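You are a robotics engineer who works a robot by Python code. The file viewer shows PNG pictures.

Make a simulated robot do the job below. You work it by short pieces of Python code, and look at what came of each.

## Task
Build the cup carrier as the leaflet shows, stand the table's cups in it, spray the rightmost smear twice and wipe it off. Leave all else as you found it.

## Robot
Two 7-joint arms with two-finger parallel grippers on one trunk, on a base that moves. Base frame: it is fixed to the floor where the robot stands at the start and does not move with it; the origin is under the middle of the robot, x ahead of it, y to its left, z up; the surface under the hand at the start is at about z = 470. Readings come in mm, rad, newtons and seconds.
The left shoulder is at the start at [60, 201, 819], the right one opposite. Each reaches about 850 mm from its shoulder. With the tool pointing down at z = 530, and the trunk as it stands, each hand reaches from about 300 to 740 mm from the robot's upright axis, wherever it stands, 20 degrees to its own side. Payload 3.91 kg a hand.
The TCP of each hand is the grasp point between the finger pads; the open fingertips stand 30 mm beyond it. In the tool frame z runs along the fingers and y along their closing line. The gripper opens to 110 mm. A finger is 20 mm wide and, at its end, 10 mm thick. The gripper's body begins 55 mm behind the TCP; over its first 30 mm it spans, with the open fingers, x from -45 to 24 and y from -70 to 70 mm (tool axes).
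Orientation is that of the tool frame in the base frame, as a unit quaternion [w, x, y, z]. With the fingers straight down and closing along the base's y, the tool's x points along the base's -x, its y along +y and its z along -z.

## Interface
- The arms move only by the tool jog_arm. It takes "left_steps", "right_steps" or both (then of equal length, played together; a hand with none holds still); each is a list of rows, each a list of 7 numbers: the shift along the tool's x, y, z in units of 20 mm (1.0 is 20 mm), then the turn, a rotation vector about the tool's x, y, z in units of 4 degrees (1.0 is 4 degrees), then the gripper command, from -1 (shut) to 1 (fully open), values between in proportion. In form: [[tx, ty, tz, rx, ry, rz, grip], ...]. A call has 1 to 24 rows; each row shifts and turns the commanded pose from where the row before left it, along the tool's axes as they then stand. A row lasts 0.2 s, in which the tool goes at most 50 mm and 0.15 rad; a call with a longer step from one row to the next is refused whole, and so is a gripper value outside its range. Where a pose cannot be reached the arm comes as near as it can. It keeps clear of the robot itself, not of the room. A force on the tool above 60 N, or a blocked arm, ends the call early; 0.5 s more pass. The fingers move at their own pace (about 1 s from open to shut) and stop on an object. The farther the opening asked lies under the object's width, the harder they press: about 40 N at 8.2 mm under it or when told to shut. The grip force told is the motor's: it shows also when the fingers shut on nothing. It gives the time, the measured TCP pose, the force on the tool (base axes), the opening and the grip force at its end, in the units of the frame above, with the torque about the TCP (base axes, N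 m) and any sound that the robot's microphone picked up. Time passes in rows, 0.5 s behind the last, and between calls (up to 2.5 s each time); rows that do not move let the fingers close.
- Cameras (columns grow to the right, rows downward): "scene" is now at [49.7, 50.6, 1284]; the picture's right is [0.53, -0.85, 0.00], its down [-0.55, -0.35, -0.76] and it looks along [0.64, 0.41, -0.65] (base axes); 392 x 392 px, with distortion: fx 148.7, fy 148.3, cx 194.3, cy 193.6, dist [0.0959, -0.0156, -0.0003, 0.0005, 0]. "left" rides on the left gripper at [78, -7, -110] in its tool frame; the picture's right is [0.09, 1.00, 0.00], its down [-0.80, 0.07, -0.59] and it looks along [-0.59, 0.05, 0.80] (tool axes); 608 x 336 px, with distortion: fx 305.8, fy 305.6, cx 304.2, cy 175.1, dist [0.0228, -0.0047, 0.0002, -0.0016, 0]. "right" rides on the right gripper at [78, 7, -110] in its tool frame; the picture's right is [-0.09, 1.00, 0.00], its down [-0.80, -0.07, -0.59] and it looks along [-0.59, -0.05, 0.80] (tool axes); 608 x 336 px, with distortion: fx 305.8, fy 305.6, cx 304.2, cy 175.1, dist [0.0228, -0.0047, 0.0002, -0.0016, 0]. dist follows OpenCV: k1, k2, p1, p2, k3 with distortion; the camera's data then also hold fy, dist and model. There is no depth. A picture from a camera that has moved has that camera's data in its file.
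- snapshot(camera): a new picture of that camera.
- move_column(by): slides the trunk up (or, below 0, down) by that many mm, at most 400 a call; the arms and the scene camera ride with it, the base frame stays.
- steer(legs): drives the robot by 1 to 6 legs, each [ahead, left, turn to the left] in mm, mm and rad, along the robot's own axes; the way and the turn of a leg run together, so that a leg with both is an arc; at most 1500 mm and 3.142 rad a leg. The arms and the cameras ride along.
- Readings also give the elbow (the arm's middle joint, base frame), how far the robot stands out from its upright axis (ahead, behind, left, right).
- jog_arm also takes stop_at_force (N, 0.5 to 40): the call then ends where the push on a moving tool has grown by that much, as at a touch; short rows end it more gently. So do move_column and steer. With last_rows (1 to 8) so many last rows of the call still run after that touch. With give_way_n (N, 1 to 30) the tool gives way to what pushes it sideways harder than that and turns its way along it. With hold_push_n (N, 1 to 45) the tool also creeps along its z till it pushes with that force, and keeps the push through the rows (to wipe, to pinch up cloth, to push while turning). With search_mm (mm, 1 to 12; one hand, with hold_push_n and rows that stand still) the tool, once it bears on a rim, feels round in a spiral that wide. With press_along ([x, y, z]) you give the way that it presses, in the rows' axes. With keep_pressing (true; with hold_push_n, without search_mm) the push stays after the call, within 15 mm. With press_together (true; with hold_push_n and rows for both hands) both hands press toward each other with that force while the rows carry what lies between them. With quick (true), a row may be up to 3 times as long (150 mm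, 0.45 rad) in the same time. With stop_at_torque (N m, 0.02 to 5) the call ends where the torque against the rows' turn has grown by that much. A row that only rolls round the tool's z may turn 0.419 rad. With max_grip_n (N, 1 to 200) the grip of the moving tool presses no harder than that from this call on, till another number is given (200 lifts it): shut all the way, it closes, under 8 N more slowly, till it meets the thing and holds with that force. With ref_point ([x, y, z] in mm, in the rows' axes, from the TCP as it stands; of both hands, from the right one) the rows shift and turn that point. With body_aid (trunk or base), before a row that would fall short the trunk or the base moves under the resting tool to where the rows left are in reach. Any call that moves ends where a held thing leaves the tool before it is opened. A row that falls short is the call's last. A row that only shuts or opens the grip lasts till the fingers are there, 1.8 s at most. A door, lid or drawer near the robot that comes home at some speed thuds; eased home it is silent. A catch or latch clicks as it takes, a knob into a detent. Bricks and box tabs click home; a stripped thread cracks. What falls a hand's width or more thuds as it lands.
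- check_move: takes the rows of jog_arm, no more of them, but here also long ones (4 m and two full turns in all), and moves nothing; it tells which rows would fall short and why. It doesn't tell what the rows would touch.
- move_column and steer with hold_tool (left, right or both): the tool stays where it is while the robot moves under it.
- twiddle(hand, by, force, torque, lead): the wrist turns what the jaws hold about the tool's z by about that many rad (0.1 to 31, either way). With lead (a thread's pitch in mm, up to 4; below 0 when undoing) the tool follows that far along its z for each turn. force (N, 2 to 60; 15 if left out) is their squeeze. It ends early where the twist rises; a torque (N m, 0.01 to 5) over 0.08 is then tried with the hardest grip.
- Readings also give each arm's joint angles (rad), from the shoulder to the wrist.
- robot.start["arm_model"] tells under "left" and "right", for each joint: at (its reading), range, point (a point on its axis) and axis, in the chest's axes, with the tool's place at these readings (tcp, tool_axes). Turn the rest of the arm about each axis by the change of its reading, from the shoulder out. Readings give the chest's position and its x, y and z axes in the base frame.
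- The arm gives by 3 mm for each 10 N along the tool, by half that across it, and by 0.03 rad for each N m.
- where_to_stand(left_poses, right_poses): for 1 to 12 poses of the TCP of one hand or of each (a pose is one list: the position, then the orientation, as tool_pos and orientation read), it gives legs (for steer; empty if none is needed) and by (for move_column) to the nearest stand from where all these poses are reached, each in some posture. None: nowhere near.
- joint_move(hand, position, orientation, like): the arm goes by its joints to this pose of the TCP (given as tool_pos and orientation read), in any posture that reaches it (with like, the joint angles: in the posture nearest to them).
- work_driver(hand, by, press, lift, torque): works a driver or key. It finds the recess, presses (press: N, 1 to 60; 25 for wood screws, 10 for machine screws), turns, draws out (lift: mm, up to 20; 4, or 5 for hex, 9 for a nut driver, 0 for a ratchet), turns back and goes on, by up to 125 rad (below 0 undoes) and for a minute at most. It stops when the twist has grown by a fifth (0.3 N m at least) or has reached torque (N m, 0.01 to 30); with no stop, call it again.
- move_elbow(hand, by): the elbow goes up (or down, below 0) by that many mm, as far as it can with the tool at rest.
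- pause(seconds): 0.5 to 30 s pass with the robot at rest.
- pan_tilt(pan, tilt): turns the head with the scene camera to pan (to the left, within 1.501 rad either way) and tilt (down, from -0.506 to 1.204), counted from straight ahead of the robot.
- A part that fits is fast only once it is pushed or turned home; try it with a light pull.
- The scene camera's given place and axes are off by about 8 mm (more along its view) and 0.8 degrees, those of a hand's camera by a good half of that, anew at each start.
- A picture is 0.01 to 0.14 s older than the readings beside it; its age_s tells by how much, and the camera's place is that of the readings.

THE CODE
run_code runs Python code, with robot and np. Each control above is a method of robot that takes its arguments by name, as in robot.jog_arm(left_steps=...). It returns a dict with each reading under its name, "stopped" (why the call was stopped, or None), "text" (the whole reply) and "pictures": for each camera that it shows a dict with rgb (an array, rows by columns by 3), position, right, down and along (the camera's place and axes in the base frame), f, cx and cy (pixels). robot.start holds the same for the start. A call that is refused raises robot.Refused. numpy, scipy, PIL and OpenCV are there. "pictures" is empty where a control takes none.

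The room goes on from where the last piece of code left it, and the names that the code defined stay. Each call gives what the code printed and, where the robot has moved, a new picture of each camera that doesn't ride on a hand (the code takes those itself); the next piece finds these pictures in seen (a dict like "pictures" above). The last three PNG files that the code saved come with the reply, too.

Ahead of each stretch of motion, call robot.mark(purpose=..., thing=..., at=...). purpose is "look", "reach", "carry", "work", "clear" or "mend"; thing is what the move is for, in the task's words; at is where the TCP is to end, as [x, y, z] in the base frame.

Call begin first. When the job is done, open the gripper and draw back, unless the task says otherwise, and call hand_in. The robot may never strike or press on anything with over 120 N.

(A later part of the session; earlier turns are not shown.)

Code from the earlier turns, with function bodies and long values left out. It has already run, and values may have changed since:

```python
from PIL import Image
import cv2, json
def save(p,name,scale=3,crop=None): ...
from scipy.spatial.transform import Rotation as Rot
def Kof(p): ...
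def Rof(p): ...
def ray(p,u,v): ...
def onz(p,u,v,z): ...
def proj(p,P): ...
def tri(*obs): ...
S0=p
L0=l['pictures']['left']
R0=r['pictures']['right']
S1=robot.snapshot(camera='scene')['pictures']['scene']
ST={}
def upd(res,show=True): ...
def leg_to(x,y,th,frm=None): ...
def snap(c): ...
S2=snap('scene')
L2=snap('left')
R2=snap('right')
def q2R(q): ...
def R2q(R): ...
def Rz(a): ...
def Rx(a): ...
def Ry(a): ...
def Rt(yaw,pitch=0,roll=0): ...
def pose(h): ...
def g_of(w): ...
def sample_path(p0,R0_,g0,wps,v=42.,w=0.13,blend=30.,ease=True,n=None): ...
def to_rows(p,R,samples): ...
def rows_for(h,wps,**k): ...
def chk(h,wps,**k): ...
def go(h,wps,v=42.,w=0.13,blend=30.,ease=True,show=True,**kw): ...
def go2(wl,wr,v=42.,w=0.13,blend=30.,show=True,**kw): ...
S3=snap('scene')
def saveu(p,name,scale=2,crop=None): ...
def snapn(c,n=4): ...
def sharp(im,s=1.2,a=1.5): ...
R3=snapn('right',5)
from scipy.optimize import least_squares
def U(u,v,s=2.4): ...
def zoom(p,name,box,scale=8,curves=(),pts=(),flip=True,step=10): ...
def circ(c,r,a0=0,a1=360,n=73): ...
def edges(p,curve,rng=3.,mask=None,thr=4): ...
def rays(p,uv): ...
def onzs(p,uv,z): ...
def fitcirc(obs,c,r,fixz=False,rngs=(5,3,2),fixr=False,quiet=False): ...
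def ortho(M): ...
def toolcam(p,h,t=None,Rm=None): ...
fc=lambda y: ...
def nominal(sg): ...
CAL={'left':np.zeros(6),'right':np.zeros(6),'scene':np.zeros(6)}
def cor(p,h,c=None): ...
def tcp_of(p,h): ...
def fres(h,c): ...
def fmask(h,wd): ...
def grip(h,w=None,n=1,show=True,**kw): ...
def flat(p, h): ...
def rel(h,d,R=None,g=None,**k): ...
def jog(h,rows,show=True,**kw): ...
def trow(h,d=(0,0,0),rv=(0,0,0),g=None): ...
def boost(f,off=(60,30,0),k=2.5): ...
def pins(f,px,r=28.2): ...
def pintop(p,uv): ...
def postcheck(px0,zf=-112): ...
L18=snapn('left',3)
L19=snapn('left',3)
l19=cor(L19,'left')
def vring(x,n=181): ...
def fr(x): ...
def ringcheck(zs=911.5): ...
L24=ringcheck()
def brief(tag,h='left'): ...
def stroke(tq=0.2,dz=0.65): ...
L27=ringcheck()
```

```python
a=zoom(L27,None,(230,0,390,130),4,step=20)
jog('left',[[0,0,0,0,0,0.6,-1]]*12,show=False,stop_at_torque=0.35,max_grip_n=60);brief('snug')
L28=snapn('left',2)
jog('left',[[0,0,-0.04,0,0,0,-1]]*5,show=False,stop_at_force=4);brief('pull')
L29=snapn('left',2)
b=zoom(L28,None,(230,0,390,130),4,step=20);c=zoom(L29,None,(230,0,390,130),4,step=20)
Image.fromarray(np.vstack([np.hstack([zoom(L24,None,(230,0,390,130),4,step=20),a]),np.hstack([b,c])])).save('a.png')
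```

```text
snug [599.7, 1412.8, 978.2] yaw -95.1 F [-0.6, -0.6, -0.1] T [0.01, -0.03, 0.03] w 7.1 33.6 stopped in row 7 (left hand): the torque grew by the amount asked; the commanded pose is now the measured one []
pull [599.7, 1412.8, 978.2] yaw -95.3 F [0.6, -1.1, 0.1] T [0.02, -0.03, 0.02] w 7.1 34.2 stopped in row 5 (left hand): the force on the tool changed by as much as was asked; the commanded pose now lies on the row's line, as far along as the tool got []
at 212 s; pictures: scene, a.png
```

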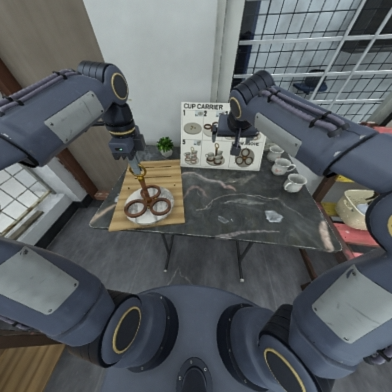

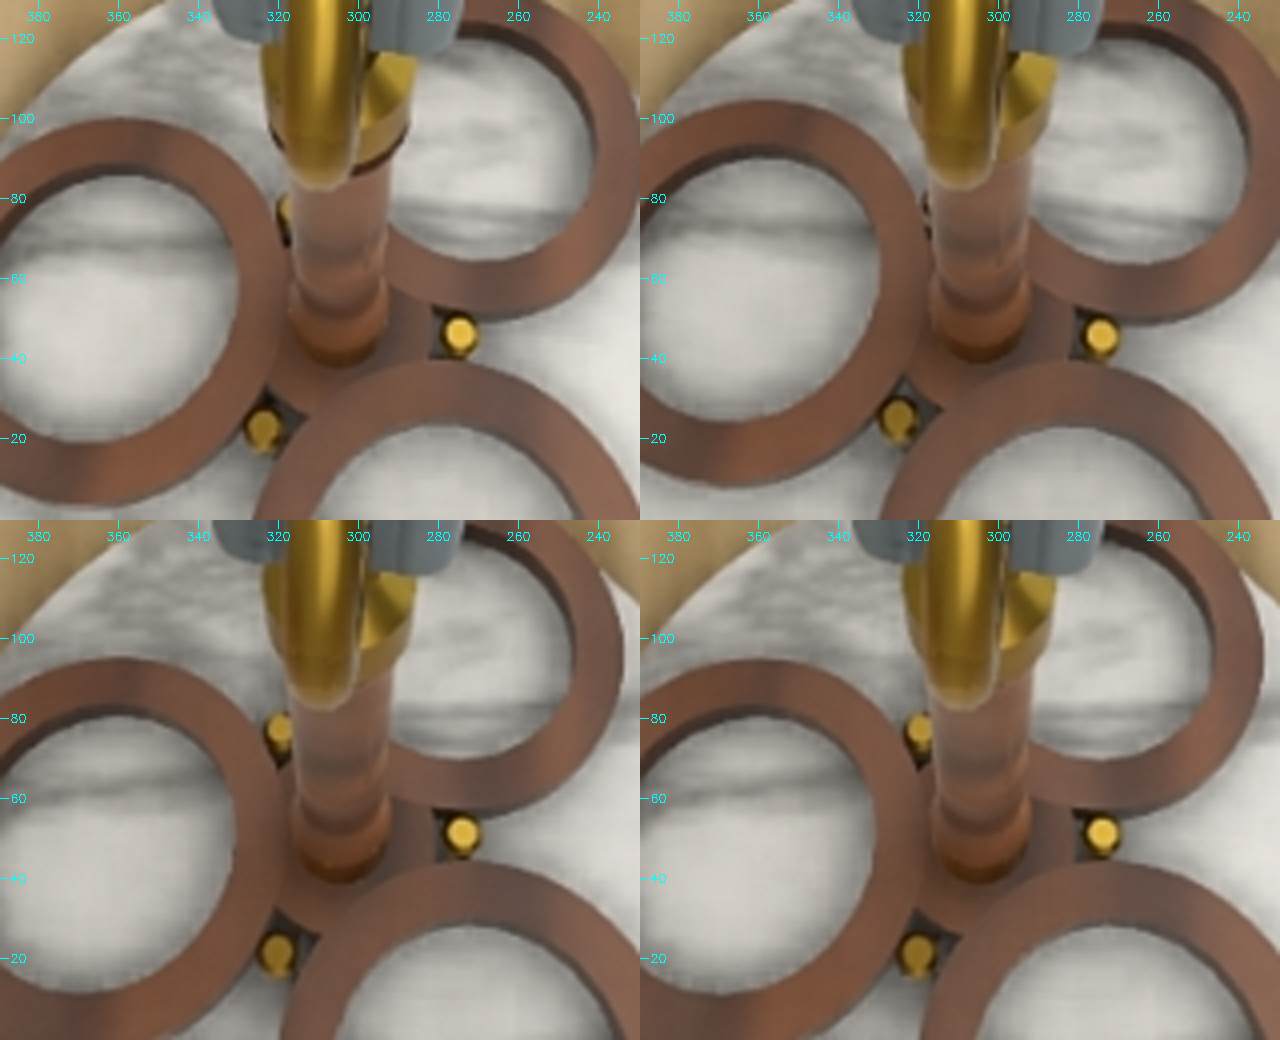

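```python
S4=snapn('scene',6)
sx=lambda u,v:(100+(u+.5)/10-.5,145+(v+.5)/10-.5)
KP=[([700.4,1523.3,768],sx(290,442)),([700.4,1523.3,893],sx(185,228)),([598.2,1412.8,790],sx(492,562)),([803.4,1419.7,783],sx(531,268)),([708.5,1311.5,809],sx(738,340)),([570.1,1412,785],sx(489,626)),([611.8,1437.6,785],sx(440,552)),([613,1388.8,785],sx(558,543))]
def fs(c): return np.r_[(proj(cor(S2,'scene',c),[a for a,_ in KP])-np.array([b for _,b in KP])).ravel()/.3,c/np.array([6,6,12,.6,.6,.6])]
s=least_squares(fs,np.zeros(6));CAL['scene']=s.x;print(np.round(s.x,2).tolist(),s.fun[:-6]*.3)
s0,s1,s2,s3,s4=[cor(x,'scene') for x in(S0,S1,S2,S3,S4)];r0,r2,r3=[cor(x,'right') for x in(R0,R2,R3)]
print('smear',tri((s2,273.3,215.7),(r2,31,46),(s0,117.9,172)),'vein',tri((s2,196,209.7),(r2,333.3,19)))
zoom(s4,'a.png',(255,130,320,200),14,flip=False,step=5)
a=zoom(s0,None,(135,140,190,176),14,flip=False,step=5);b=zoom(s1,None,(278,158,355,188),10,flip=False,step=5)
Image.fromarray(np.vstack([a,b])).save('b.png')
a=zoom(r2,None,(0,155,110,295),5);b=zoom(r3,None,(0,0,150,140),5)
Image.fromarray(np.hstack([a,b])).save('c.png')
```

```text
[4.79, -1.34, -11.05, -0.59, -0.28, -0.49] [-0.1 -0.1 -0.2 -0.1  0.2  0.3  0.2 -0.2 -0.2  0.3  0.1 -0.1  0.1 -0.1 -0.  -0.1]
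smear (array([506.9, 915.5, 764.6]), [5.2, 4.9, 2.3]) vein (array([ 562.8, 1218.8,  755.5]), [2.1, 2.1])
at 212 s; pictures: a.png, b.png, c.png
```

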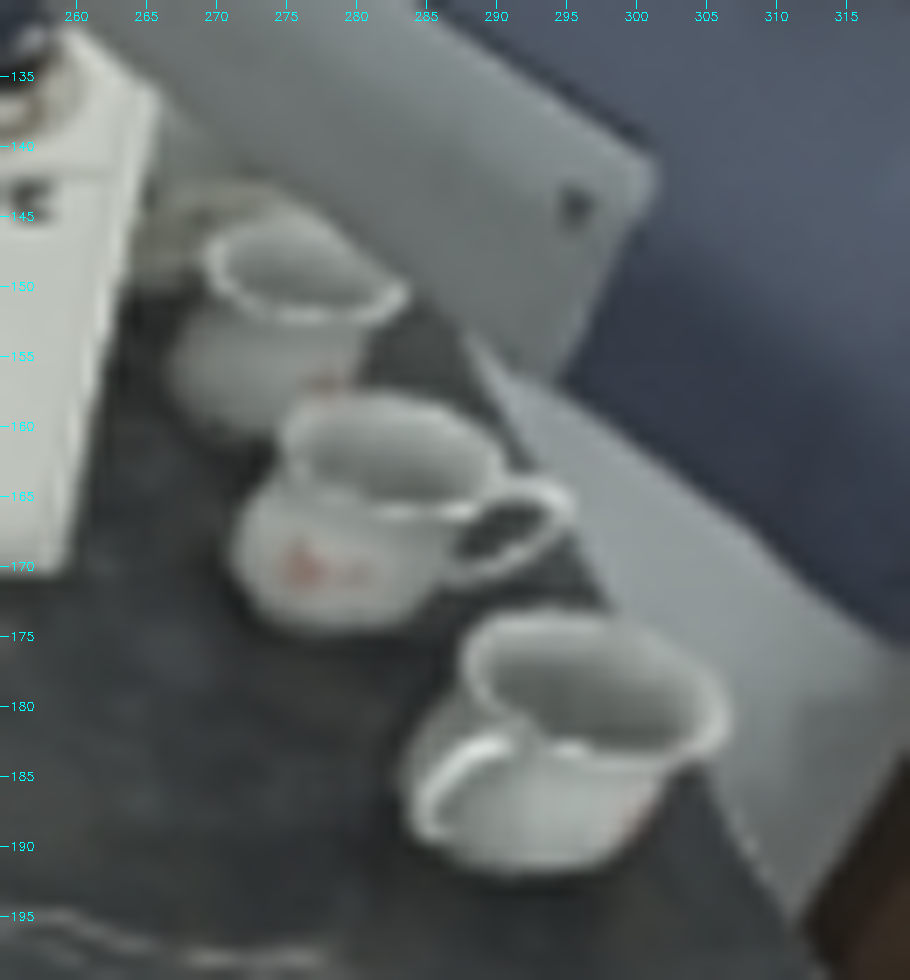

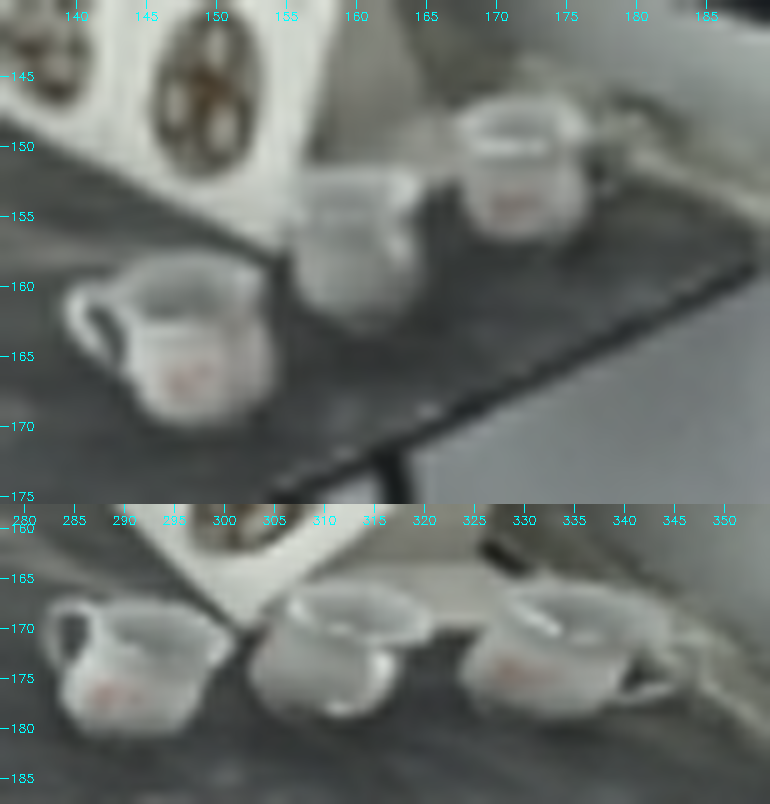

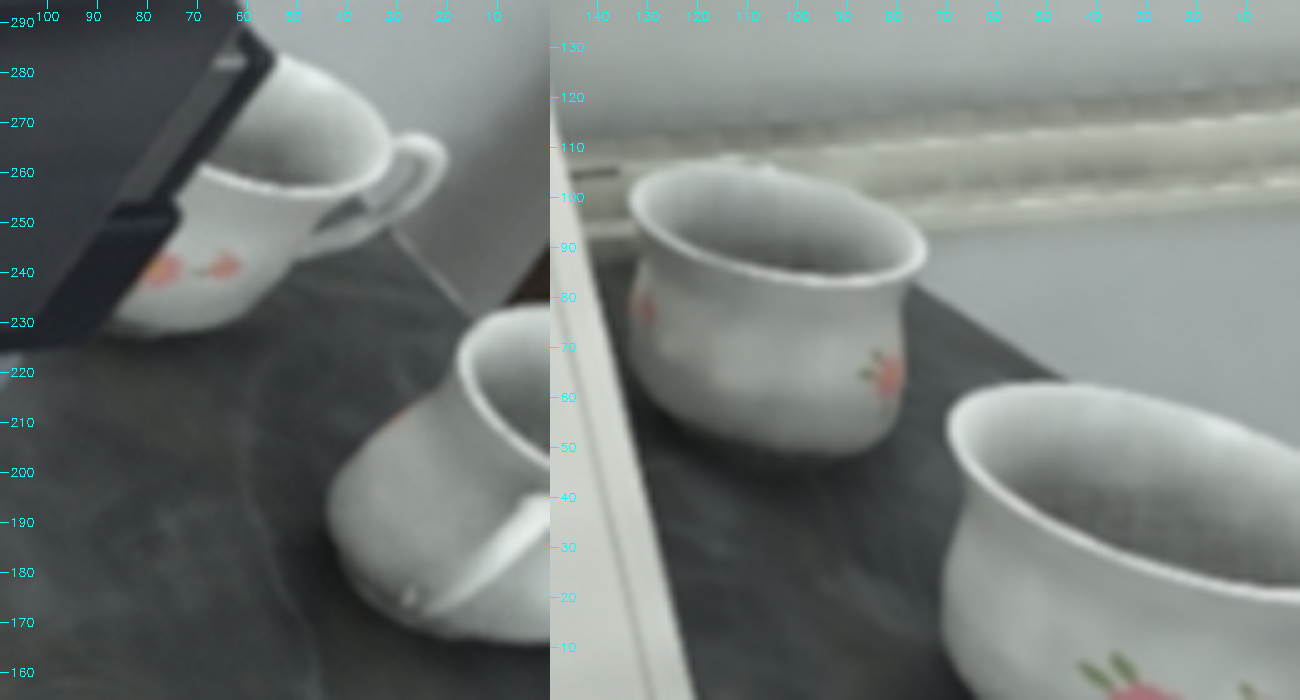

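```python
cA=tri((s4,297,178.8),(s0,148,160.3),(s1,294,170.3));cB=tri((s4,282.7,162.3),(s0,160,153),(s1,313.5,169));cC=tri((s4,276.3,149),(s0,172,148.5),(s1,336.5,168.5),(r3,104,94.5))
print(cA,cB,cC)
hA=tri((s4,287,184.5),(s0,139.7,161.5),(s1,282.8,170));hB=tri((s4,295,165.5),(r2,21,261),(s1,316.3,173.5));hC=tri((s0,179.8,150),(s1,347,172.5))
for c_,h_ in((cA,hA),(cB,hB),(cC,hC)):
    d=h_[0]-c_[0];print(h_,d,np.degrees(np.arctan2(d[1],d[0])))
for z in(810,820):
    print(z,onzs(s4,[(297,178.8),(282.7,162.3),(276.3,149)],z))
    P=onzs(r3,[(133.5,99),(125,106),(108,106),(90,101),(74,89),(80,83),(95,82),(115,86),(128,93)],z)
    s=least_squares(lambda x:np.linalg.norm(P[:,:2]-x[:2],axis=1)-x[2],[*P[:,:2].mean(0),30]);print(s.x)
    P=onzs(r3,[(69.5,54),(64,61.5),(50,63),(30,59),(10,53),(60,39),(40,28),(20,22),(2,19)],z)
    s=least_squares(lambda x:np.linalg.norm(P[:,:2]-x[:2],axis=1)-x[2],[*P[:,:2].mean(0),30]);print(s.x)
print('leaflet BR',onz(s4,259.5,170.3,756),'TR',tri((s0,164.5,114.7),(s1,358.5,125.5)),'table',onzs(s4,[(341,250),(300,246),(200,235),(91,227)],756))
print(ST['left_joint angles'],ST['right_joint angles'],ST['stands out'])
```

```text
(array([647.6, 772.5, 828.2]), [3.8, 2.1, 2.8]) (array([767.4, 776.4, 827.1]), [3.2, 6.0, 3.5]) (array([882.2, 758.9, 825.6]), [1.8, 3.6, 2.1, 3.2])
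(array([622.4, 820.7, 813.9]), [2.5, 6.0, 7.4]) [-25.3  48.2 -14.3] 117.67152157750822
(array([744.9, 729.1, 818.7]), [2.9, 5.3, 5.9]) [-22.5 -47.3  -8.4] -115.45653239667972
(array([1009.5,  786.1,  766.7]), [2.2, 2.2]) [127.3  27.2 -58.9] 12.080050392711328
810 [[660.6 756.8 810. ]
 [784.  761.6 810. ]
 [904.3 741.  810. ]]
[902.5 739.6  37.3]
[783.1 761.7  37. ]
820 [[650.5 767.3 820. ]
 [771.3 772.  820. ]
 [889.1 751.9 820. ]]
[887.8 755.4  35.7]
[773.4 776.7  35.4]
leaflet BR [797.  853.7 756. ] TR (array([ 890.5,  800. , 1042.6]), [3.5, 3.5]) table [[ 365.5  748.8  756. ]
 [ 384.   870.6  756. ]
 [ 445.3 1211.2  756. ]
 [ 516.4 1622.4  756. ]]
[-0.112, 0.213, 0.182, 1.29, -0.372, 1.737, -1.246] [-0.644, 0.401, -0.117, 1.253, -0.644, 1.059, 0.614] [597.0, 287.0, 378.0, 308.0]
at 212 s; pictures: none, as the robot has not moved
```

```python
l0,l2=cor(L0,'left'),cor(L2,'left')
def torob(P,b=None):
    b=ST['robot x, y, heading'] if b is None else b;return (np.atleast_2d(P)-[b[0],b[1],0])@Rz(b[2])
for z in (60,150,250): print(z,torob(onzs(l0,[(55,8),(100,12),(160,17),(180,12),(198,2)],z),[3.8,1.3,0]))
for z in (560,620,660): print('chest',z,torob(onzs(s2,[(190,285),(150,289),(230,293),(260,304)],z)),torob(onzs(l0,[(0,11),(30,7),(52,1)],z),[3.8,1.3,0]))
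print('S1 base',torob(onzs(s1,[(140,391),(144,375),(150,362)],150),[3.8,1.3,0]))
saveu(L18,'a.png',2.2);saveu(L19,'b.png',2.2)
AM=robot.start['arm_model']
def fk(h,q,links=False):
    m=AM[h];R=np.eye(3);t=np.zeros(3);pts=[]
    for i in range(7):
        p_=np.array(m['point'][i]);pts.append(R@p_+t);Ri=Rot.from_rotvec(np.array(m['axis'][i])*(q[i]-m['at'][i])).as_matrix();t=R@(p_-Ri@p_)+t;R=R@Ri
    out=(R@np.array(m['tcp'])+t,R@np.array(m['tool_axes']).T)
    return out+(np.array(pts),) if links else out
Cc=np.array(ST['chest position']);Ca=np.array(ST['chest axes']).T
for h in('left','right'):
    p_,R_=fk(h,ST[h+'_joint angles']);print(Cc+Ca@p_,ST[h+'_tool_pos'],np.degrees(Rot.from_matrix((Ca@R_).T@pose(h)[1]).magnitude()))
```

```text
60 [[ 281.1 -245.6   60. ]
 [ 278.9 -120.3   60. ]
 [ 275.    50.8   60. ]
 [ 255.9  111.6   60. ]
 [ 224.7  167.3   60. ]]
150 [[ 262.5 -183.   150. ]
 [ 260.5  -68.8  150. ]
 [ 257.    87.2  150. ]
 [ 239.5  142.6  150. ]
 [ 211.1  193.4  150. ]]
250 [[ 241.9 -113.4  250. ]
 [ 240.   -11.5  250. ]
 [ 236.9  127.6  250. ]
 [ 221.3  177.1  250. ]
 [ 196.   222.4  250. ]]
chest 560 [[ 187.    38.4  560. ]
 [ 161.4  197.4  560. ]
 [ 176.3 -122.2  560. ]
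 [ 155.3 -230.8  560. ]] [[189.9  21.  560. ]
 [180.1  66.8 560. ]
 [168.8 101.6 560. ]]
chest 620 [[ 175.5   35.8  620. ]
 [ 152.   181.5  620. ]
 [ 165.7 -111.4  620. ]
 [ 146.4 -210.9  620. ]] [[176.1  72.2 620. ]
 [167.4 112.6 620. ]
 [157.5 143.5 620. ]]
chest 660 [[ 167.8   34.1  660. ]
 [ 145.7  171.   660. ]
 [ 158.6 -104.3  660. ]
 [ 140.5 -197.7  660. ]] [[166.9 106.3 660. ]
 [159.  143.2 660. ]
 [149.9 171.4 660. ]]
S1 base [[-261.1  120.5  150. ]
 [-250.1  161.8  150. ]
 [-226.9  196.5  150. ]]
[ 598.6 1412.8  978.6] [599.7, 1412.8, 978.2] 0.12393855345267589
[ 684.5 1086.6 1014.4] [687.2, 1087.0, 1013.8] 0.16058315078468466
at 212 s; pictures: a.png, b.png
```

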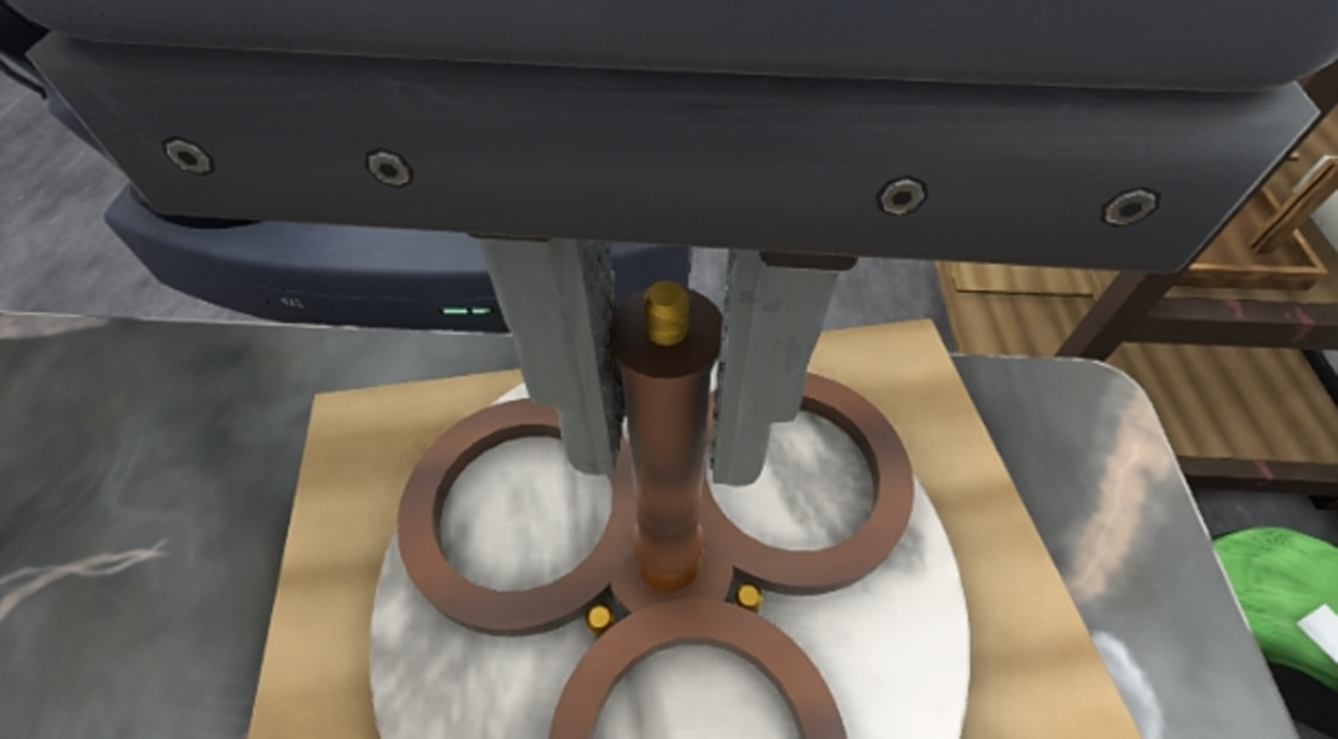

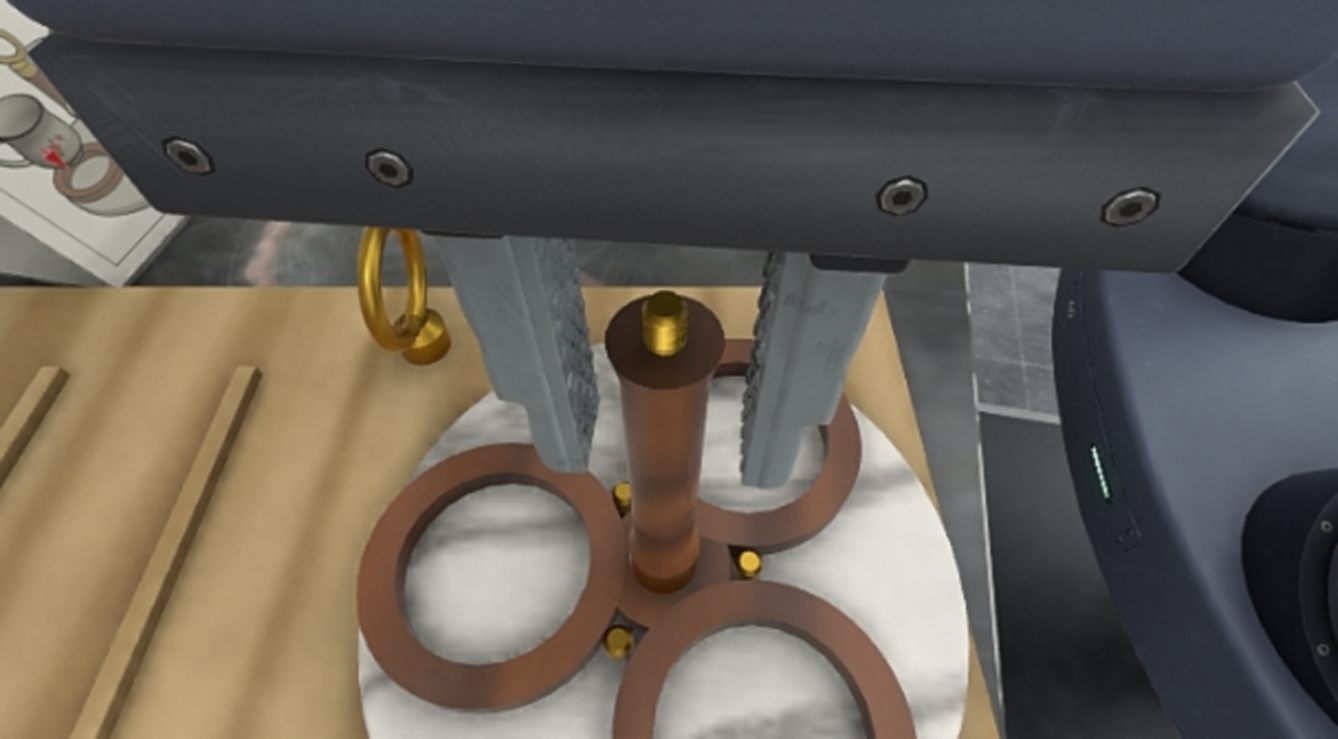

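```python
LB_=onz(s3,180.7,165.5,756);RB_=onz(s4,259.5,170.3,756)
TL=tri((s3,181.4,102),(s0,60+577/8-.5,95+88/8-.5),(s1,312,109))[0];print(LB_,RB_,TL,'TR',TL+RB_-LB_)
o,d=ray(s0,164.5,114.7);TR=o+d*(TL[2]-o[2])/d[2];print(TR)
def ik(h,P,R,base,cz,q0,wq=0.02):
    Rb=Rz(base[2]);Pc=Rb.T@(np.array(P)-[base[0],base[1],cz]);Rc=Rb.T@R;lo,hi=np.array(AM[h]['range']).T;q0=np.clip(q0,lo+.05,hi-.05)
    def f(q):
        p_,R_=fk(h,q);return np.r_[(p_-Pc)/10,Rot.from_matrix(R_.T@Rc).as_rotvec()*20,wq*(q-q0)]
    s=least_squares(f,q0,bounds=(lo+.03,hi-.03));p_,R_,pts=fk(h,s.x,True)
    return s.x,np.linalg.norm(p_-Pc),np.degrees(Rot.from_matrix(R_.T@Rc).magnitude()),pts@Rb.T+[base[0],base[1],cz]
def uv(a): return np.array([np.cos(np.radians(a)),np.sin(np.radians(a)),0])
hubc=np.array([599.5,1413,0])
def show_ik(tag,h,P,R,base,cz=819,q0=None):
    q,e,a,pts=ik(h,P,R,base,cz,np.array(ST[h+'_joint angles']) if q0 is None else q0);print(tag,np.round(q,2).tolist(),'err',round(e,1),round(a,1),'sh',pts[1],'el',pts[3],'wr',pts[5]);return q
for P1 in([150,760,0.6],[150,770,0.5],[165,760,.55]):
    q=show_ik('C','right',np.array([884,758,812])+49*uv(-35),Rt(np.radians(145)),P1,q0=[-.3,.6,0,1,-.27,1.7,-1.8])
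    q=show_ik('Cup','right',np.array([870,758,900])+49*uv(-35),Rt(np.radians(145)),P1,q0=q)
    show_ik('A','left',np.array([648,771,812])+49*uv(118),Rt(np.radians(-62)),P1)
for P2 in([135,1200,0.5],[150,1220,0.35]):
    show_ik('Cp','right',hubc+105*uv(2)+[0,0,840],Rt(np.radians(182)),P2,q0=q)
    show_ik('Ap','left',hubc+105*uv(122)+[0,0,840],Rt(np.radians(-58)),P2)
    show_ik('B','right',np.array([768,778,812])+49*uv(-115),Rt(np.radians(65)),P2,q0=q)
    show_ik('Bp','right',hubc+105*uv(-118)+[0,0,840],Rt(np.radians(62)),P2,q0=q)
```

```text
[ 876.1 1277.2  756. ] [797.  853.7 756. ] [1006.7 1251.2 1028.6] TR [ 927.6  827.7 1028.6]
[ 951.   853.9 1028.6]
C [0.3, 1.1, -0.05, 0.06, -0.3, 1.85, -2.35] err 0.5 0.1 sh [313.  626.7 819.1] el [627.8 676.7 931.5] wr [ 923.1  729.7 1016.9]
Cup [0.23, 0.98, -0.31, 0.06, -0.07, 1.93, -2.36] err 10.8 2.9 sh [313.  626.7 819.1] el [608.8 677.  974.6] wr [ 890.1  726.4 1100.1]
A [-0.83, 1.1, 0.21, 0.85, -0.38, 1.5, -0.65] err 0.0 0.0 sh [ 85.5 959.2 819.4] el [ 342.6  945.  1038.4] wr [ 625.   814.3 1017. ]
C [0.19, 1.14, -0.22, 0.06, -0.14, 1.8, -2.35] err 7.7 2.2 sh [298.8 621.1 819.1] el [613.4 674.3 930.6] wr [ 909.2  727.3 1014.5]
Cup [0.12, 1.02, -0.56, 0.06, 0.16, 1.89, -2.36] err 17.7 4.9 sh [298.8 621.1 819.1] el [594.9 675.5 972.8] wr [ 877.1  724.  1096.7]
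A [-0.77, 1.03, 0.19, 0.95, -0.38, 1.46, -0.59] err 0.0 0.0 sh [105.7 974.6 819.4] el [ 351.3  960.  1051.1] wr [ 625.   814.3 1017. ]
C [0.23, 1.03, -0.04, 0.27, -0.31, 1.75, -2.3] err 0.0 0.0 sh [321.1 618.7 819.1] el [625.  661.1 960.9] wr [ 924.1  729.9 1017. ]
Cup [0.17, 1.0, -0.24, 0.06, -0.15, 1.95, -2.34] err 7.7 2.1 sh [321.1 618.7 819.1] el [615.9 672.8 975.3] wr [ 896.   727.2 1101.5]
A [-0.79, 1.01, 0.21, 1.0, -0.38, 1.44, -0.6] err 0.0 0.0 sh [110.5 962.1 819.4] el [ 350.7  957.3 1057.2] wr [ 625.   814.3 1017. ]
Cp [-0.37, 0.91, -0.09, 0.78, -0.26, 1.56, -2.35] err 0.0 0.0 sh [ 283.8 1051.   819.1] el [ 493.  1187.2 1047.1] wr [ 704.4 1416.6 1045. ]
Ap [-0.31, 0.62, 0.19, 1.31, -0.42, 1.4, -0.93] err 0.0 0.0 sh [  90.7 1404.6  819.4] el [ 237.5 1527.4 1098. ] wr [ 543.8 1502.  1045. ]
B [0.76, 0.57, -0.54, 0.83, 0.14, 1.48, -1.8] err 0.0 0.0 sh [ 283.9 1051.1  819.1] el [ 502.5  925.3 1044. ] wr [ 747.2  733.6 1017. ]
Bp [-0.75, 0.4, -0.38, 1.65, -0.19, 1.25, -0.12] err 0.0 0.0 sh [ 283.8 1051.   819.1] el [ 379.7 1077.7 1142.1] wr [ 550.1 1320.3 1045. ]
Cp [-0.48, 0.99, -0.07, 0.72, -0.26, 1.59, -2.37] err 0.0 0.0 sh [ 274.9 1050.5  819.1] el [ 489.  1191.  1039.7] wr [ 704.4 1416.6 1045. ]
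Ap [-0.22, 0.44, 0.16, 1.52, -0.41, 1.34, -0.86] err 0.0 0.0 sh [ 136.8 1428.9  819.4] el [ 243.8 1547.5 1117.2] wr [ 543.8 1502.1 1045. ]
B [0.62, 0.62, -0.48, 0.77, 0.08, 1.5, -1.76] err 0.0 0.0 sh [ 274.9 1050.5  819.1] el [ 494.8  915.8 1037.6] wr [ 747.2  733.6 1017. ]
Bp [-0.85, 0.46, -0.38, 1.63, -0.15, 1.25, -0.18] err 0.0 0.0 sh [ 274.9 1050.4  819.1] el [ 367.  1087.2 1142.2] wr [ 550.1 1320.3 1045. ]
at 212 s; pictures: none, as the robot has not moved
```

```python
for z in (60,150,250): print(z,torob(onzs(l19,[U(978,404,2.2),U(1056,414,2.2)],z)))
print('bench leg',onzs(l0,[(298,54),(304,55),(292,53)],0),onzs(l0,[(304,99),(290,97)],470),onzs(s0,[(170,280)],0),onzs(s0,[(159,249)],470),onzs(s1,[(250,257)],470))
print('foot',tri((s0,140,244.4),(l0,412,91),(s2,242,280.5),(l2,51,33.5)),tri((s0,110.7,214),(l0,548,128),(s2,165,270.7),(l2,234,53)))
print('table right edge',onzs(s0,[(114.5,192.5),(189,157.8)],756),onzs(s1,[(358.5,189),(246,187.5)],756),onzs(s3,[(341,247),(311,195),(287,153)],756))
for P1 in([190,745,0.6],[195,750,0.7]):
    q=show_ik('C','right',np.array([884,758,812])+49*uv(-35),Rt(np.radians(145)),P1,q0=[-.3,.6,0,1,-.27,1.7,-1.8])
    q=show_ik('Cup','right',np.array([884,758,862])+49*uv(-35),Rt(np.radians(145)),P1,q0=q)
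    print(torob([[440,880,0],[330,490,0],[365,745,0]],P1))
for M_ in([130,1080,0.0],[150,1060,-0.1],[120,1080,0.2]):
    q=show_ik('B','right',np.array([768,778,812])+49*uv(-115),Rt(np.radians(65)),M_)
    show_ik('Bp','right',hubc+105*uv(-118)+[0,0,840],Rt(np.radians(62)),M_,q0=q)
    show_ik('A','left',np.array([648,771,812])+49*uv(118),Rt(np.radians(-62)),M_)
    show_ik('Ap','left',hubc+105*uv(122)+[0,0,840],Rt(np.radians(-58)),M_)
```

```text
60 [[  15.5 -370.3   60. ]
 [-107.  -376.    60. ]]
150 [[  53.6 -306.1  150. ]
 [ -57.2 -311.2  150. ]]
250 [[  96.  -234.8  250. ]
 [  -1.9 -239.3  250. ]]
bench leg [[361.2 467.9   0. ]
 [362.6 488.3   0. ]
 [359.8 447.5   0. ]] [[324.6 485.3 470. ]
 [322.9 456.  470. ]] [[358.5 465.8  -0. ]] [[339.  472.3 470. ]] [[349.1 474.5 470. ]]
foot (array([443.3, 886.2,  20.4]), [3.6, 5.0, 6.4, 3.4]) (array([ 543.4, 1448.8,   22.7]), [6.1, 7.6, 3.2, 1.2])
table right edge [[367.7 765.9 756. ]
 [944.9 650.5 756. ]] [[947.2 647.1 756. ]
 [376.9 743.3 756. ]] [[374.6 742.  756. ]
 [606.2 697.6 756. ]
 [937.2 641.2 756. ]]
C [0.24, 0.82, -0.07, 0.65, -0.29, 1.57, -2.23] err 0.0 0.0 sh [353.  611.7 819.1] el [ 626.3  636.7 1016.3] wr [ 924.1  729.9 1017. ]
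Cup [0.21, 0.85, -0.07, 0.45, -0.29, 1.75, -2.25] err 0.0 0.0 sh [353.  611.7 819.1] el [ 628.7  646.2 1011.5] wr [ 924.1  729.9 1067. ]
[[ 282.6  -29.7    0. ]
 [ -28.4 -289.5    0. ]
 [ 144.4  -98.8    0. ]]
C [0.34, 0.68, -0.11, 0.82, -0.25, 1.49, -2.25] err 0.0 0.0 sh [370.5 633.6 819.1] el [ 625.2  643.6 1041. ] wr [ 924.1  729.9 1017. ]
Cup [0.31, 0.69, -0.11, 0.67, -0.25, 1.65, -2.27] err 0.0 0.0 sh [370.5 633.6 819.1] el [ 624.   648.4 1042.2] wr [ 924.1  729.9 1067. ]
[[ 271.1  -58.4    0. ]
 [ -64.2 -285.8    0. ]
 [ 126.8 -113.3    0. ]]
B [0.17, 0.84, 0.14, 0.71, -0.45, 1.57, -1.22] err 0.0 0.0 sh [189.2 877.9 819.1] el [ 436.4  760.3 1017.4] wr [ 747.2  733.6 1017. ]
Bp [-0.88, 1.16, 0.18, 0.67, -0.36, 1.62, -0.07] err 0.0 0.0 sh [189.2 877.9 819.1] el [ 385.9 1055.6 1028.9] wr [ 550.1 1320.3 1045. ]
A [-0.85, 1.5, 0.22, 0.06, -0.45, 1.8, -0.25] err 9.4 2.7 sh [ 189.2 1280.8  819.4] el [ 410.7 1050.4  929.5] wr [ 612.3  827.9 1013.9]
Ap [0.28, 0.21, -0.09, 1.5, -0.32, 1.32, -1.32] err 0.0 0.0 sh [ 189.2 1280.7  819.4] el [ 255.7 1412.  1123.7] wr [ 543.8 1502.  1045. ]
B [0.04, 0.86, 0.16, 0.75, -0.47, 1.56, -1.16] err 0.0 0.0 sh [188.7 853.  819.1] el [ 435.4  741.7 1021.7] wr [ 747.2  733.6 1017. ]
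Bp [-1.0, 1.29, 0.21, 0.47, -0.36, 1.71, -0.08] err 0.0 0.0 sh [188.7 853.  819.1] el [ 384.3 1059.6 1001.5] wr [ 550.1 1320.3 1045. ]
A [-0.76, 1.22, 0.1, 0.57, -0.33, 1.61, -0.15] err 0.0 0.0 sh [ 229.  1253.9  819.4] el [ 440.5 1065.5 1003.8] wr [ 625.   814.3 1017. ]
Ap [0.37, 0.1, -0.22, 1.57, -0.28, 1.29, -1.44] err 0.0 0.0 sh [ 228.9 1253.8  819.4] el [ 271.6 1376.5 1131.4] wr [ 543.8 1502.  1045. ]
B [0.38, 0.66, 0.07, 0.89, -0.37, 1.48, -1.25] err 0.0 0.0 sh [218.2 893.7 819.1] el [ 438.6  770.8 1043.9] wr [ 747.2  733.6 1017. ]
Bp [-0.74, 0.99, 0.11, 0.9, -0.33, 1.52, -0.01] err 0.0 0.0 sh [218.2 893.7 819.1] el [ 399.8 1047.3 1059.2] wr [ 550.1 1320.3 1045. ]
A [-0.99, 1.54, 0.44, 0.06, -0.63, 1.69, -0.29] err 28.9 8.4 sh [ 138.2 1288.6  819.4] el [ 372.5 1068.9  924.7] wr [ 583.7  854.5 1006.5]
Ap [0.13, 0.41, 0.05, 1.33, -0.37, 1.38, -1.23] err 0.0 0.0 sh [ 138.1 1288.5  819.4] el [ 245.  1435.3 1104.5] wr [ 543.8 1502.  1045. ]
at 212 s; pictures: none, as the robot has not moved
```

```python
def arc(b,leg,n=20):
    out=[]
    for t in np.linspace(0,1,n):
        a=leg[2]*t;V=np.eye(2) if abs(a)<1e-6 else np.array([[np.sin(a),-(1-np.cos(a))],[1-np.cos(a),np.sin(a)]])/a
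        d=Rz(b[2])[:2,:2]@V@np.array(leg[:2])*t;out.append([b[0]+d[0],b[1]+d[1],b[2]+a])
    return out
TAB=np.array([[362,742],[948,640],[1106,1545],[520,1648]],np.float32)
bench=[[325-.183*s_,488-.983*s_,0] for s_ in range(0,1500,25)]
def basecl(b,P):
    q=np.abs(torob(P,b)[:,:2])-(243-100);return (np.linalg.norm(np.maximum(q,0),axis=1)+np.minimum(q.max(1),0)-100).min()
def tabd(P): return -cv2.pointPolygonTest(TAB,(float(P[0]),float(P[1])),True)
def plan(ws):
    b=ST['robot x, y, heading'];legs=[]
    for w_ in ws:
        lg=leg_to(*w_,frm=b);legs.append(lg);A=arc(b,lg)
        W=lambda b,p_:Rz(b[2])@p_+[b[0],b[1],0]
        print(np.round(lg,2).tolist(),'feet',round(min(basecl(x,[[440,884,0],[535,1440,0]]) for x in A)),'bench',round(min(basecl(x,bench) for x in A)),'shoulders-table',round(min(tabd(W(x,[60,s_,0])) for x in A for s_ in(-201,-160,160,201))),'neck',round(min(tabd(x) for x in A)));b=w_
    return legs
legs=plan([[110,800,0.6],[185,750,0.6]])
legs=plan([[130,1000,0.2],[130,780,0.6],[185,748,0.6]])
legs=plan([[185,748,0.6]])
```

```text
[-127.65, -447.59, 0.77] feet 73 bench 136 shoulders-table 116 neck 258
[33.67, -83.61, 0.0] feet 43 bench 52 shoulders-table 96 neck 177
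[-11.97, -254.55, 0.37] feet 42 bench 298 shoulders-table 144 neck 273
[-86.25, -203.99, 0.4] feet 41 bench 108 shoulders-table 106 neck 235
[27.32, -57.47, 0.0] feet 44 bench 51 shoulders-table 98 neck 177
[-64.06, -516.18, 0.77] feet 41 bench 51 shoulders-table 87 neck 177
at 212 s; pictures: none, as the robot has not moved
```

```python
robot.mark(purpose="clear",thing="ring handle",at=[590.,1400.,1040.])
grip('left',36,show=False)
go('left',[([599,1412,1020],None),([585,1390,1040],Rt(np.radians(-100)))],v=28,show=False)
robot.mark(purpose="reach",thing="cups",at=[924.,730.,812.])
upd(robot.steer(legs=plan([[184,750,0.6]])))
upd(robot.pan_tilt(pan=-0.45,tilt=0.85),False)
S5=snapn('scene',4);s5=cor(S5,'scene');save(S5,'a.png',3)
```

```text
[-64.62, -513.96, 0.77] feet 41 bench 53 shoulders-table 87 neck 178
stopped: None
  left [413.4, 1154.6, 1041.6] [-0.001, 0.469, 0.883, 0.002] F [-0.2, 0.3, 0.2] T [-0.01, 0.02, 0.03] w 36.1 0.1
  right [698.2, 1007.9, 1012.7] [0.333, -0.279, 0.895, 0.103] F [0.3, 1.6, 0.1] T [-0.05, 0.0, -0.01] w 110.0 0.1
  base [185.2, 743.1, 0.605] chest [186.0, 747.1, 820.3] t 218.2
at 220 s; pictures: scene, a.png
```

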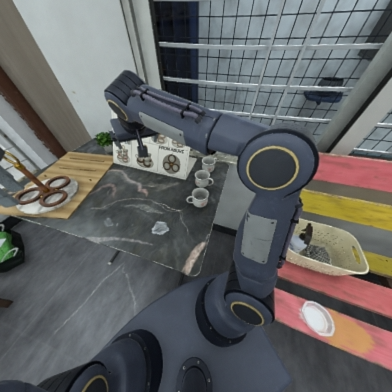

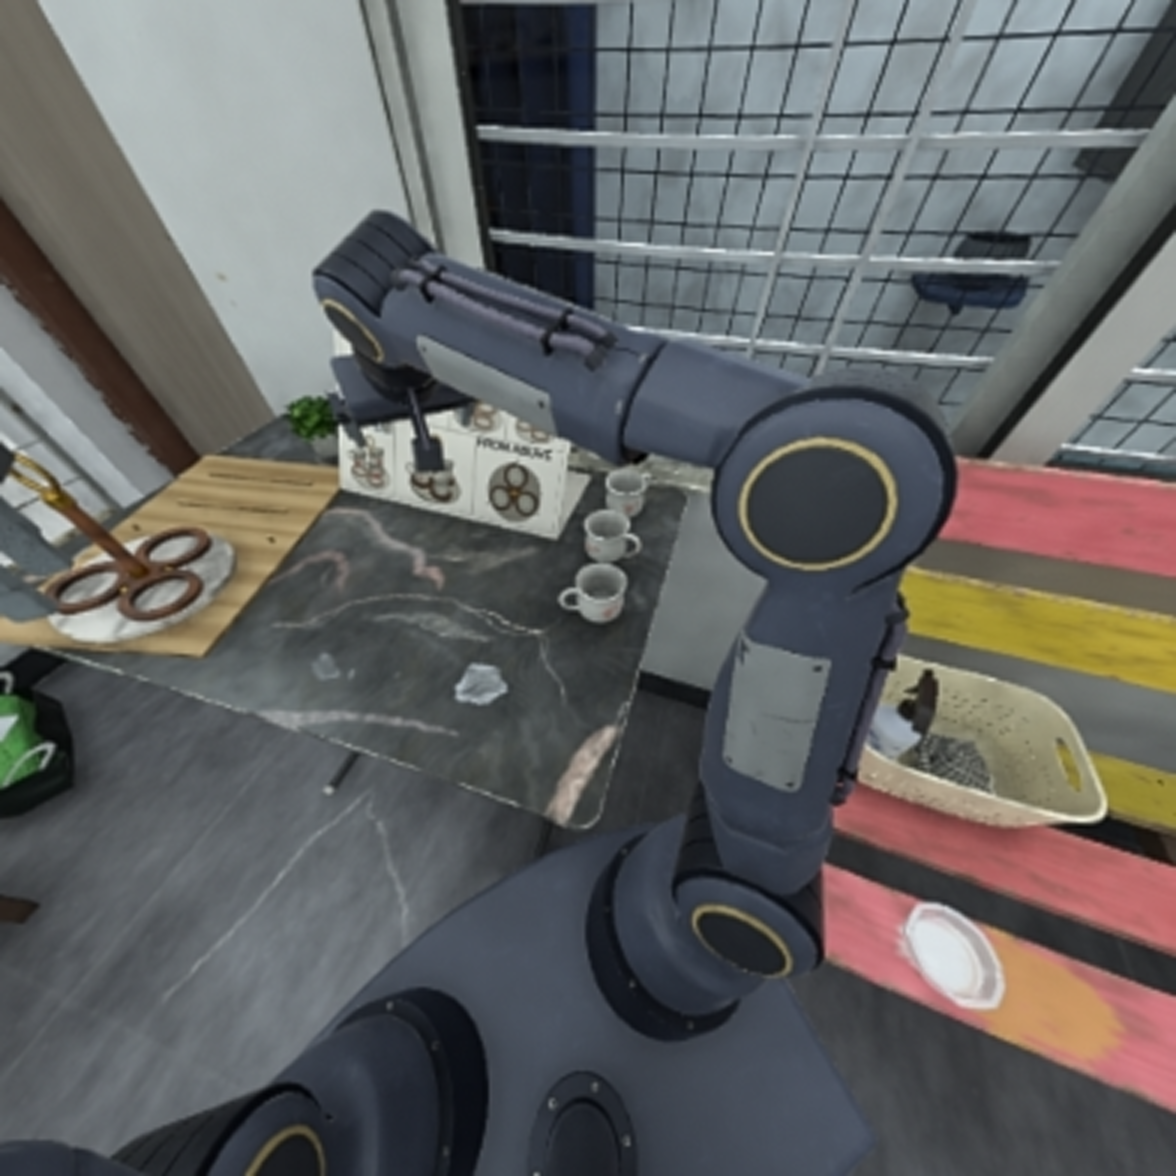

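```python
CU={'A':[np.array([648,771,825.]),118],'B':[np.array([768,778,825.]),-115],'C':[np.array([884,758,825.]),-35]}
def cupcurves(c,a): return [circ(c,35),np.array([c+35*uv(a)-[0,0,8],c+48*uv(a)-[0,0,5],c+57*uv(a)-[0,0,18],c+50*uv(a)-[0,0,38],c+36*uv(a)-[0,0,48]])]
allc=lambda:[x for c,a in CU.values() for x in cupcurves(c,a)]
a=zoom(s5,None,(180,145,235,215),12,flip=False,step=5);b=zoom(s5,None,(180,145,235,215),12,allc(),flip=False,step=5)
Image.fromarray(np.hstack([a,b])).save('a.png')
print('wall at floor',onzs(s5,[(215,231),(235,236)],0),onzs(s0,[(148,189),(190,219)],0),onzs(l0,[(290,185),(430,213)],0))
print('sill',onzs(s0,[(190,154),(210,161)],780),onzs(s5,[(228,161),(238,163)],780))
R5=snapn('right',3);saveu(R5,'r.png',2)
```

```text
wall at floor [[937.8 645.7   0. ]
 [916.1 464.4   0. ]] [[1108.2 1467.7    0. ]
 [ 956.4  668.3    0. ]] [[ 927.   475.2    0. ]
 [1037.6 1156.     0. ]]
sill [[962.9 652.2 780. ]
 [941.3 465.3 780. ]] [[953.9 653.8 780. ]
 [942.4 600.3 780. ]]
at 220 s; pictures: a.png, r.png
```

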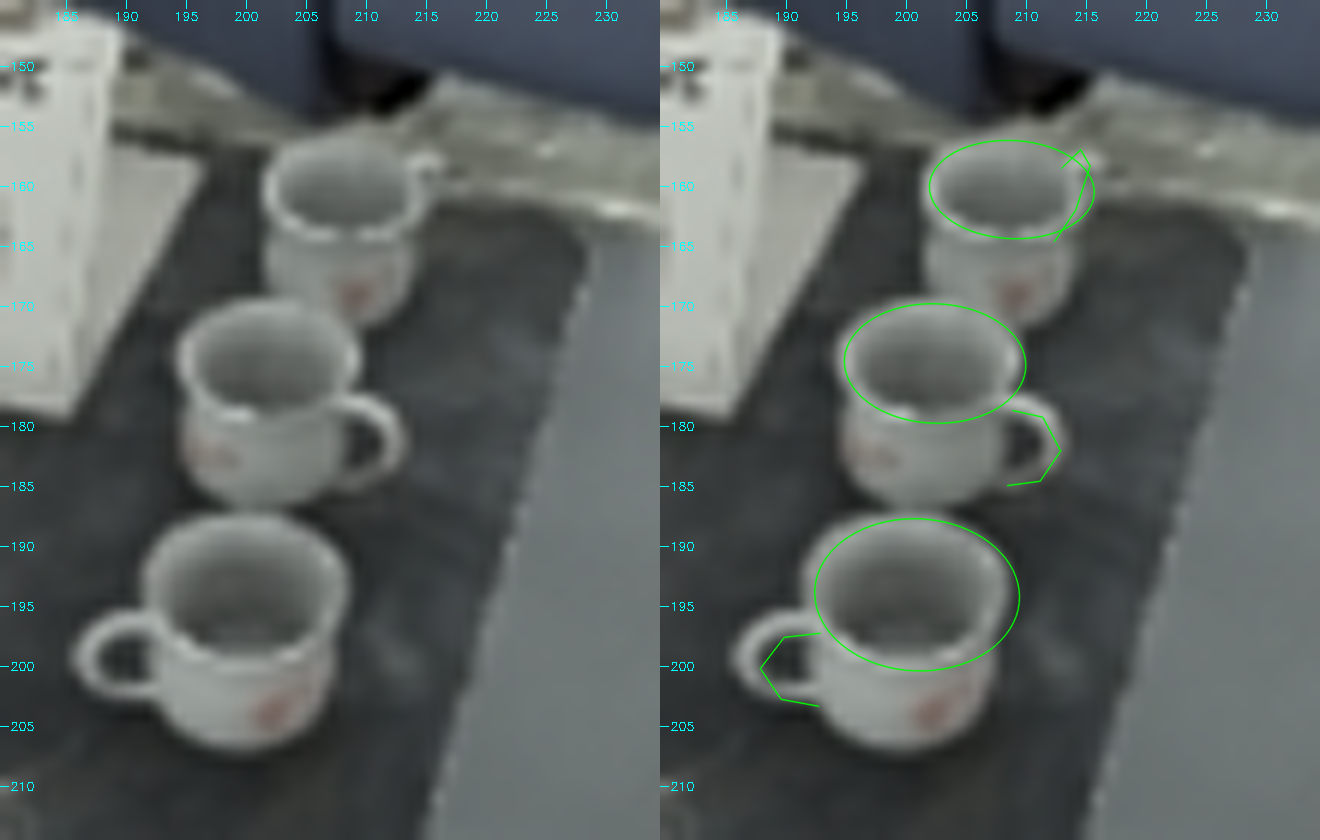

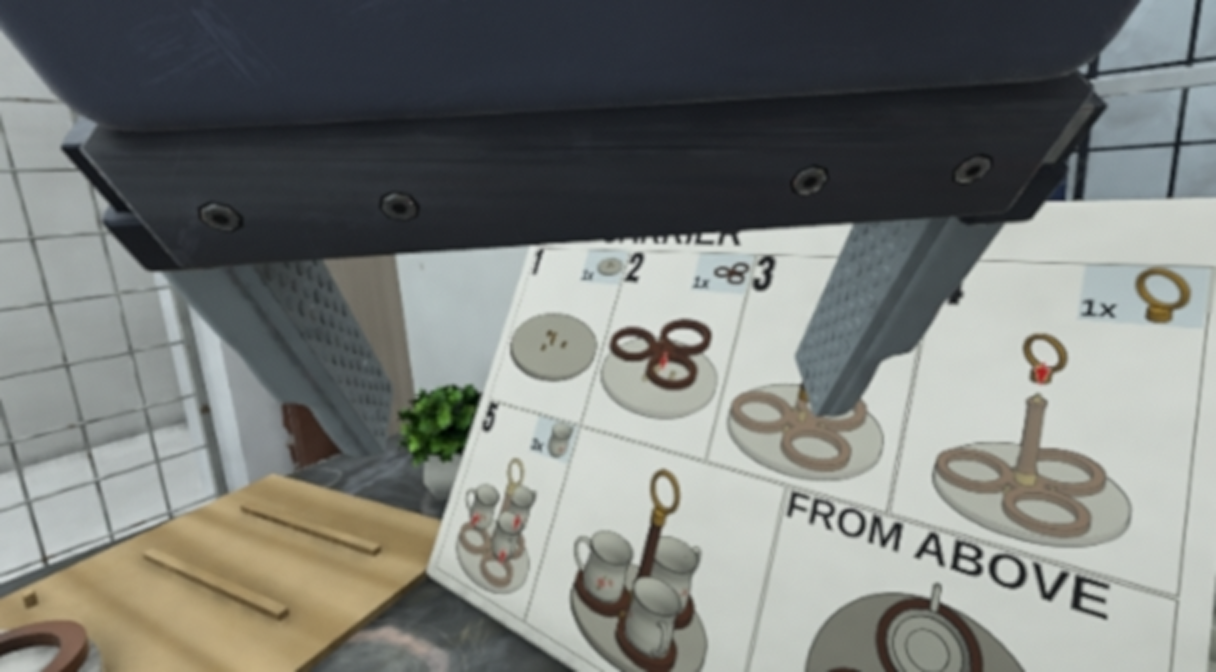

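```python
for a_ in[(627,77),(623,173),(620,250)]:
    print(a_,tri((s0,a_[0]/3,a_[1]/3),(s5,797/3,138/3)),tri((s0,a_[0]/3,a_[1]/3),(s5,797/3,138/3),(s3,1040/3,112/3)))
zoom(s5,'a.png',(130,0,392,190),5,flip=False)
for k,(u_,v_) in {'A':(200,193.5),'B':(201.8,174.3),'C':(208.3,160.2)}.items(): print(k,onz(s5,u_,v_,825))
print('handles',onz(s5,186.3,199.3,807),onz(s5,212.6,181.2,807),onz(s5,215.8,158.3,812))
def Rlean(th,a=45): return Rt(np.radians(th),-np.radians(a))
b1=ST['robot x, y, heading']
qC=show_ik('C','right',[884,760,832],Rlean(-97),b1,q0=[0,.6,0,1,-.27,1.7,1.8])
qA=show_ik('A','left',[648,775,832],Rlean(113),b1,q0=[-.8,1,0,1,-.3,1.2,2.4])
qA=show_ik('A2','left',[648,775,832],Rt(np.radians(113-180),np.radians(40)),b1)
for P2 in([135,1200,0.5],[135,1170,0.4]):
    show_ik('Cp','right',hubc+56*uv(2)+[0,0,860],Rlean(-45),P2,q0=qC)
    show_ik('Ap','left',hubc+56*uv(122)+[0,0,860],Rlean(122),P2,q0=[-.3,.6,0,1,-.3,1.2,2.4])
    q=show_ik('B','right',[768,780,832],Rlean(-115),P2,q0=qC)
    show_ik('Bp','right',hubc+56*uv(-118)+[0,0,860],Rlean(-118),P2,q0=q)
print(ST['left_joint angles'],ST['right_joint angles'])
```

```text
(627, 77) (array([ 986.8,  579.2, 1310.9]), [105.0, 105.0]) (array([1009.7,  588.7, 1275.6]), [141.2, 69.4, 72.1])
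(623, 173) (array([1052. ,  590.6, 1257.6]), [53.8, 53.8]) (array([1038. ,  587.6, 1239.7]), [71.9, 36.5, 36.9])
(620, 250) (array([1079.1,  593.7, 1201.9]), [0.2, 0.2]) (array([1049.2,  585.5, 1203.6]), [6.9, 13.2, 9.0])
A [649.3 774.9 825. ]
B [769.9 781.1 825. ]
C [883.5 760.5 825. ]
handles [625.1 828.6 807. ] [749.7 728.  807. ] [924.  723.1 812. ]
C [0.53, 0.54, 0.1, 1.18, 0.44, 1.12, 1.62] err 0.0 0.0 sh [348.8 610.7 819.1] el [ 574.6  545.7 1062.1] wr [866.3 616.1 977. ]
A [-0.44, 0.87, 0.48, 1.4, 0.07, 0.76, 2.08] err 0.0 0.0 sh [119.7 942.  819.4] el [ 327.5 1051.1 1062.7] wr [591.3 908.4 976.9]
A2 [-0.49, 0.87, 0.47, 1.35, -0.02, 0.83, -0.96] err 0.0 0.0 sh [119.7 942.  819.4] el [ 330.2 1039.9 1065.1] wr [596.5 896.3 989. ]
Cp [0.01, 0.8, 0.27, 0.99, 0.25, 1.5, 1.49] err 0.0 0.0 sh [ 283.8 1051.1  819.1] el [ 536.5 1095.4 1039.2] wr [ 757.9 1312.4 1005. ]
Ap [0.06, 0.54, 0.4, 1.49, 0.24, 0.99, 1.78] err 0.0 0.0 sh [  90.7 1404.6  819.4] el [ 192.2 1583.3 1087.7] wr [ 492.9 1583.4 1004.9]
B [1.23, 0.62, 0.05, 0.75, 0.6, 1.67, 1.3] err 0.0 0.0 sh [ 283.9 1051.1  819.1] el [ 469.5  847.6 1015. ] wr [706.7 648.6 977. ]
Bp [-0.68, 0.16, -0.32, 2.03, -0.18, 0.33, 2.97] err 0.0 0.0 sh [ 283.8 1051.   819.1] el [ 359.5  997.4 1144.1] wr [ 505.2 1235.5 1004.9]
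Cp [-0.17, 0.99, 0.23, 0.74, 0.26, 1.58, 1.54] err 0.0 0.0 sh [ 268.2 1006.9  819.1] el [ 531.1 1098.3 1010.9] wr [ 757.9 1312.4 1005. ]
Ap [0.15, 0.45, 0.29, 1.52, 0.33, 1.05, 1.66] err 0.0 0.0 sh [ 111.3 1377.9  819.4] el [ 196.9 1549.9 1097.5] wr [ 492.9 1583.4 1004.9]
B [1.03, 0.57, 0.05, 0.88, 0.55, 1.55, 1.34] err 0.0 0.0 sh [ 268.3 1007.   819.1] el [ 450.4  817.8 1031.9] wr [706.7 648.6 977. ]
Bp [-0.89, 0.34, -0.45, 1.9, 0.1, 0.32, 2.77] err 0.0 0.0 sh [ 268.2 1006.9  819.1] el [ 344.5 1009.8 1148.4] wr [ 505.2 1235.5 1004.9]
[-0.213, 0.251, 0.234, 1.077, -0.405, 1.946, -1.262] [-0.644, 0.401, -0.117, 1.253, -0.644, 1.059, 0.613]
at 220 s; pictures: a.png
```

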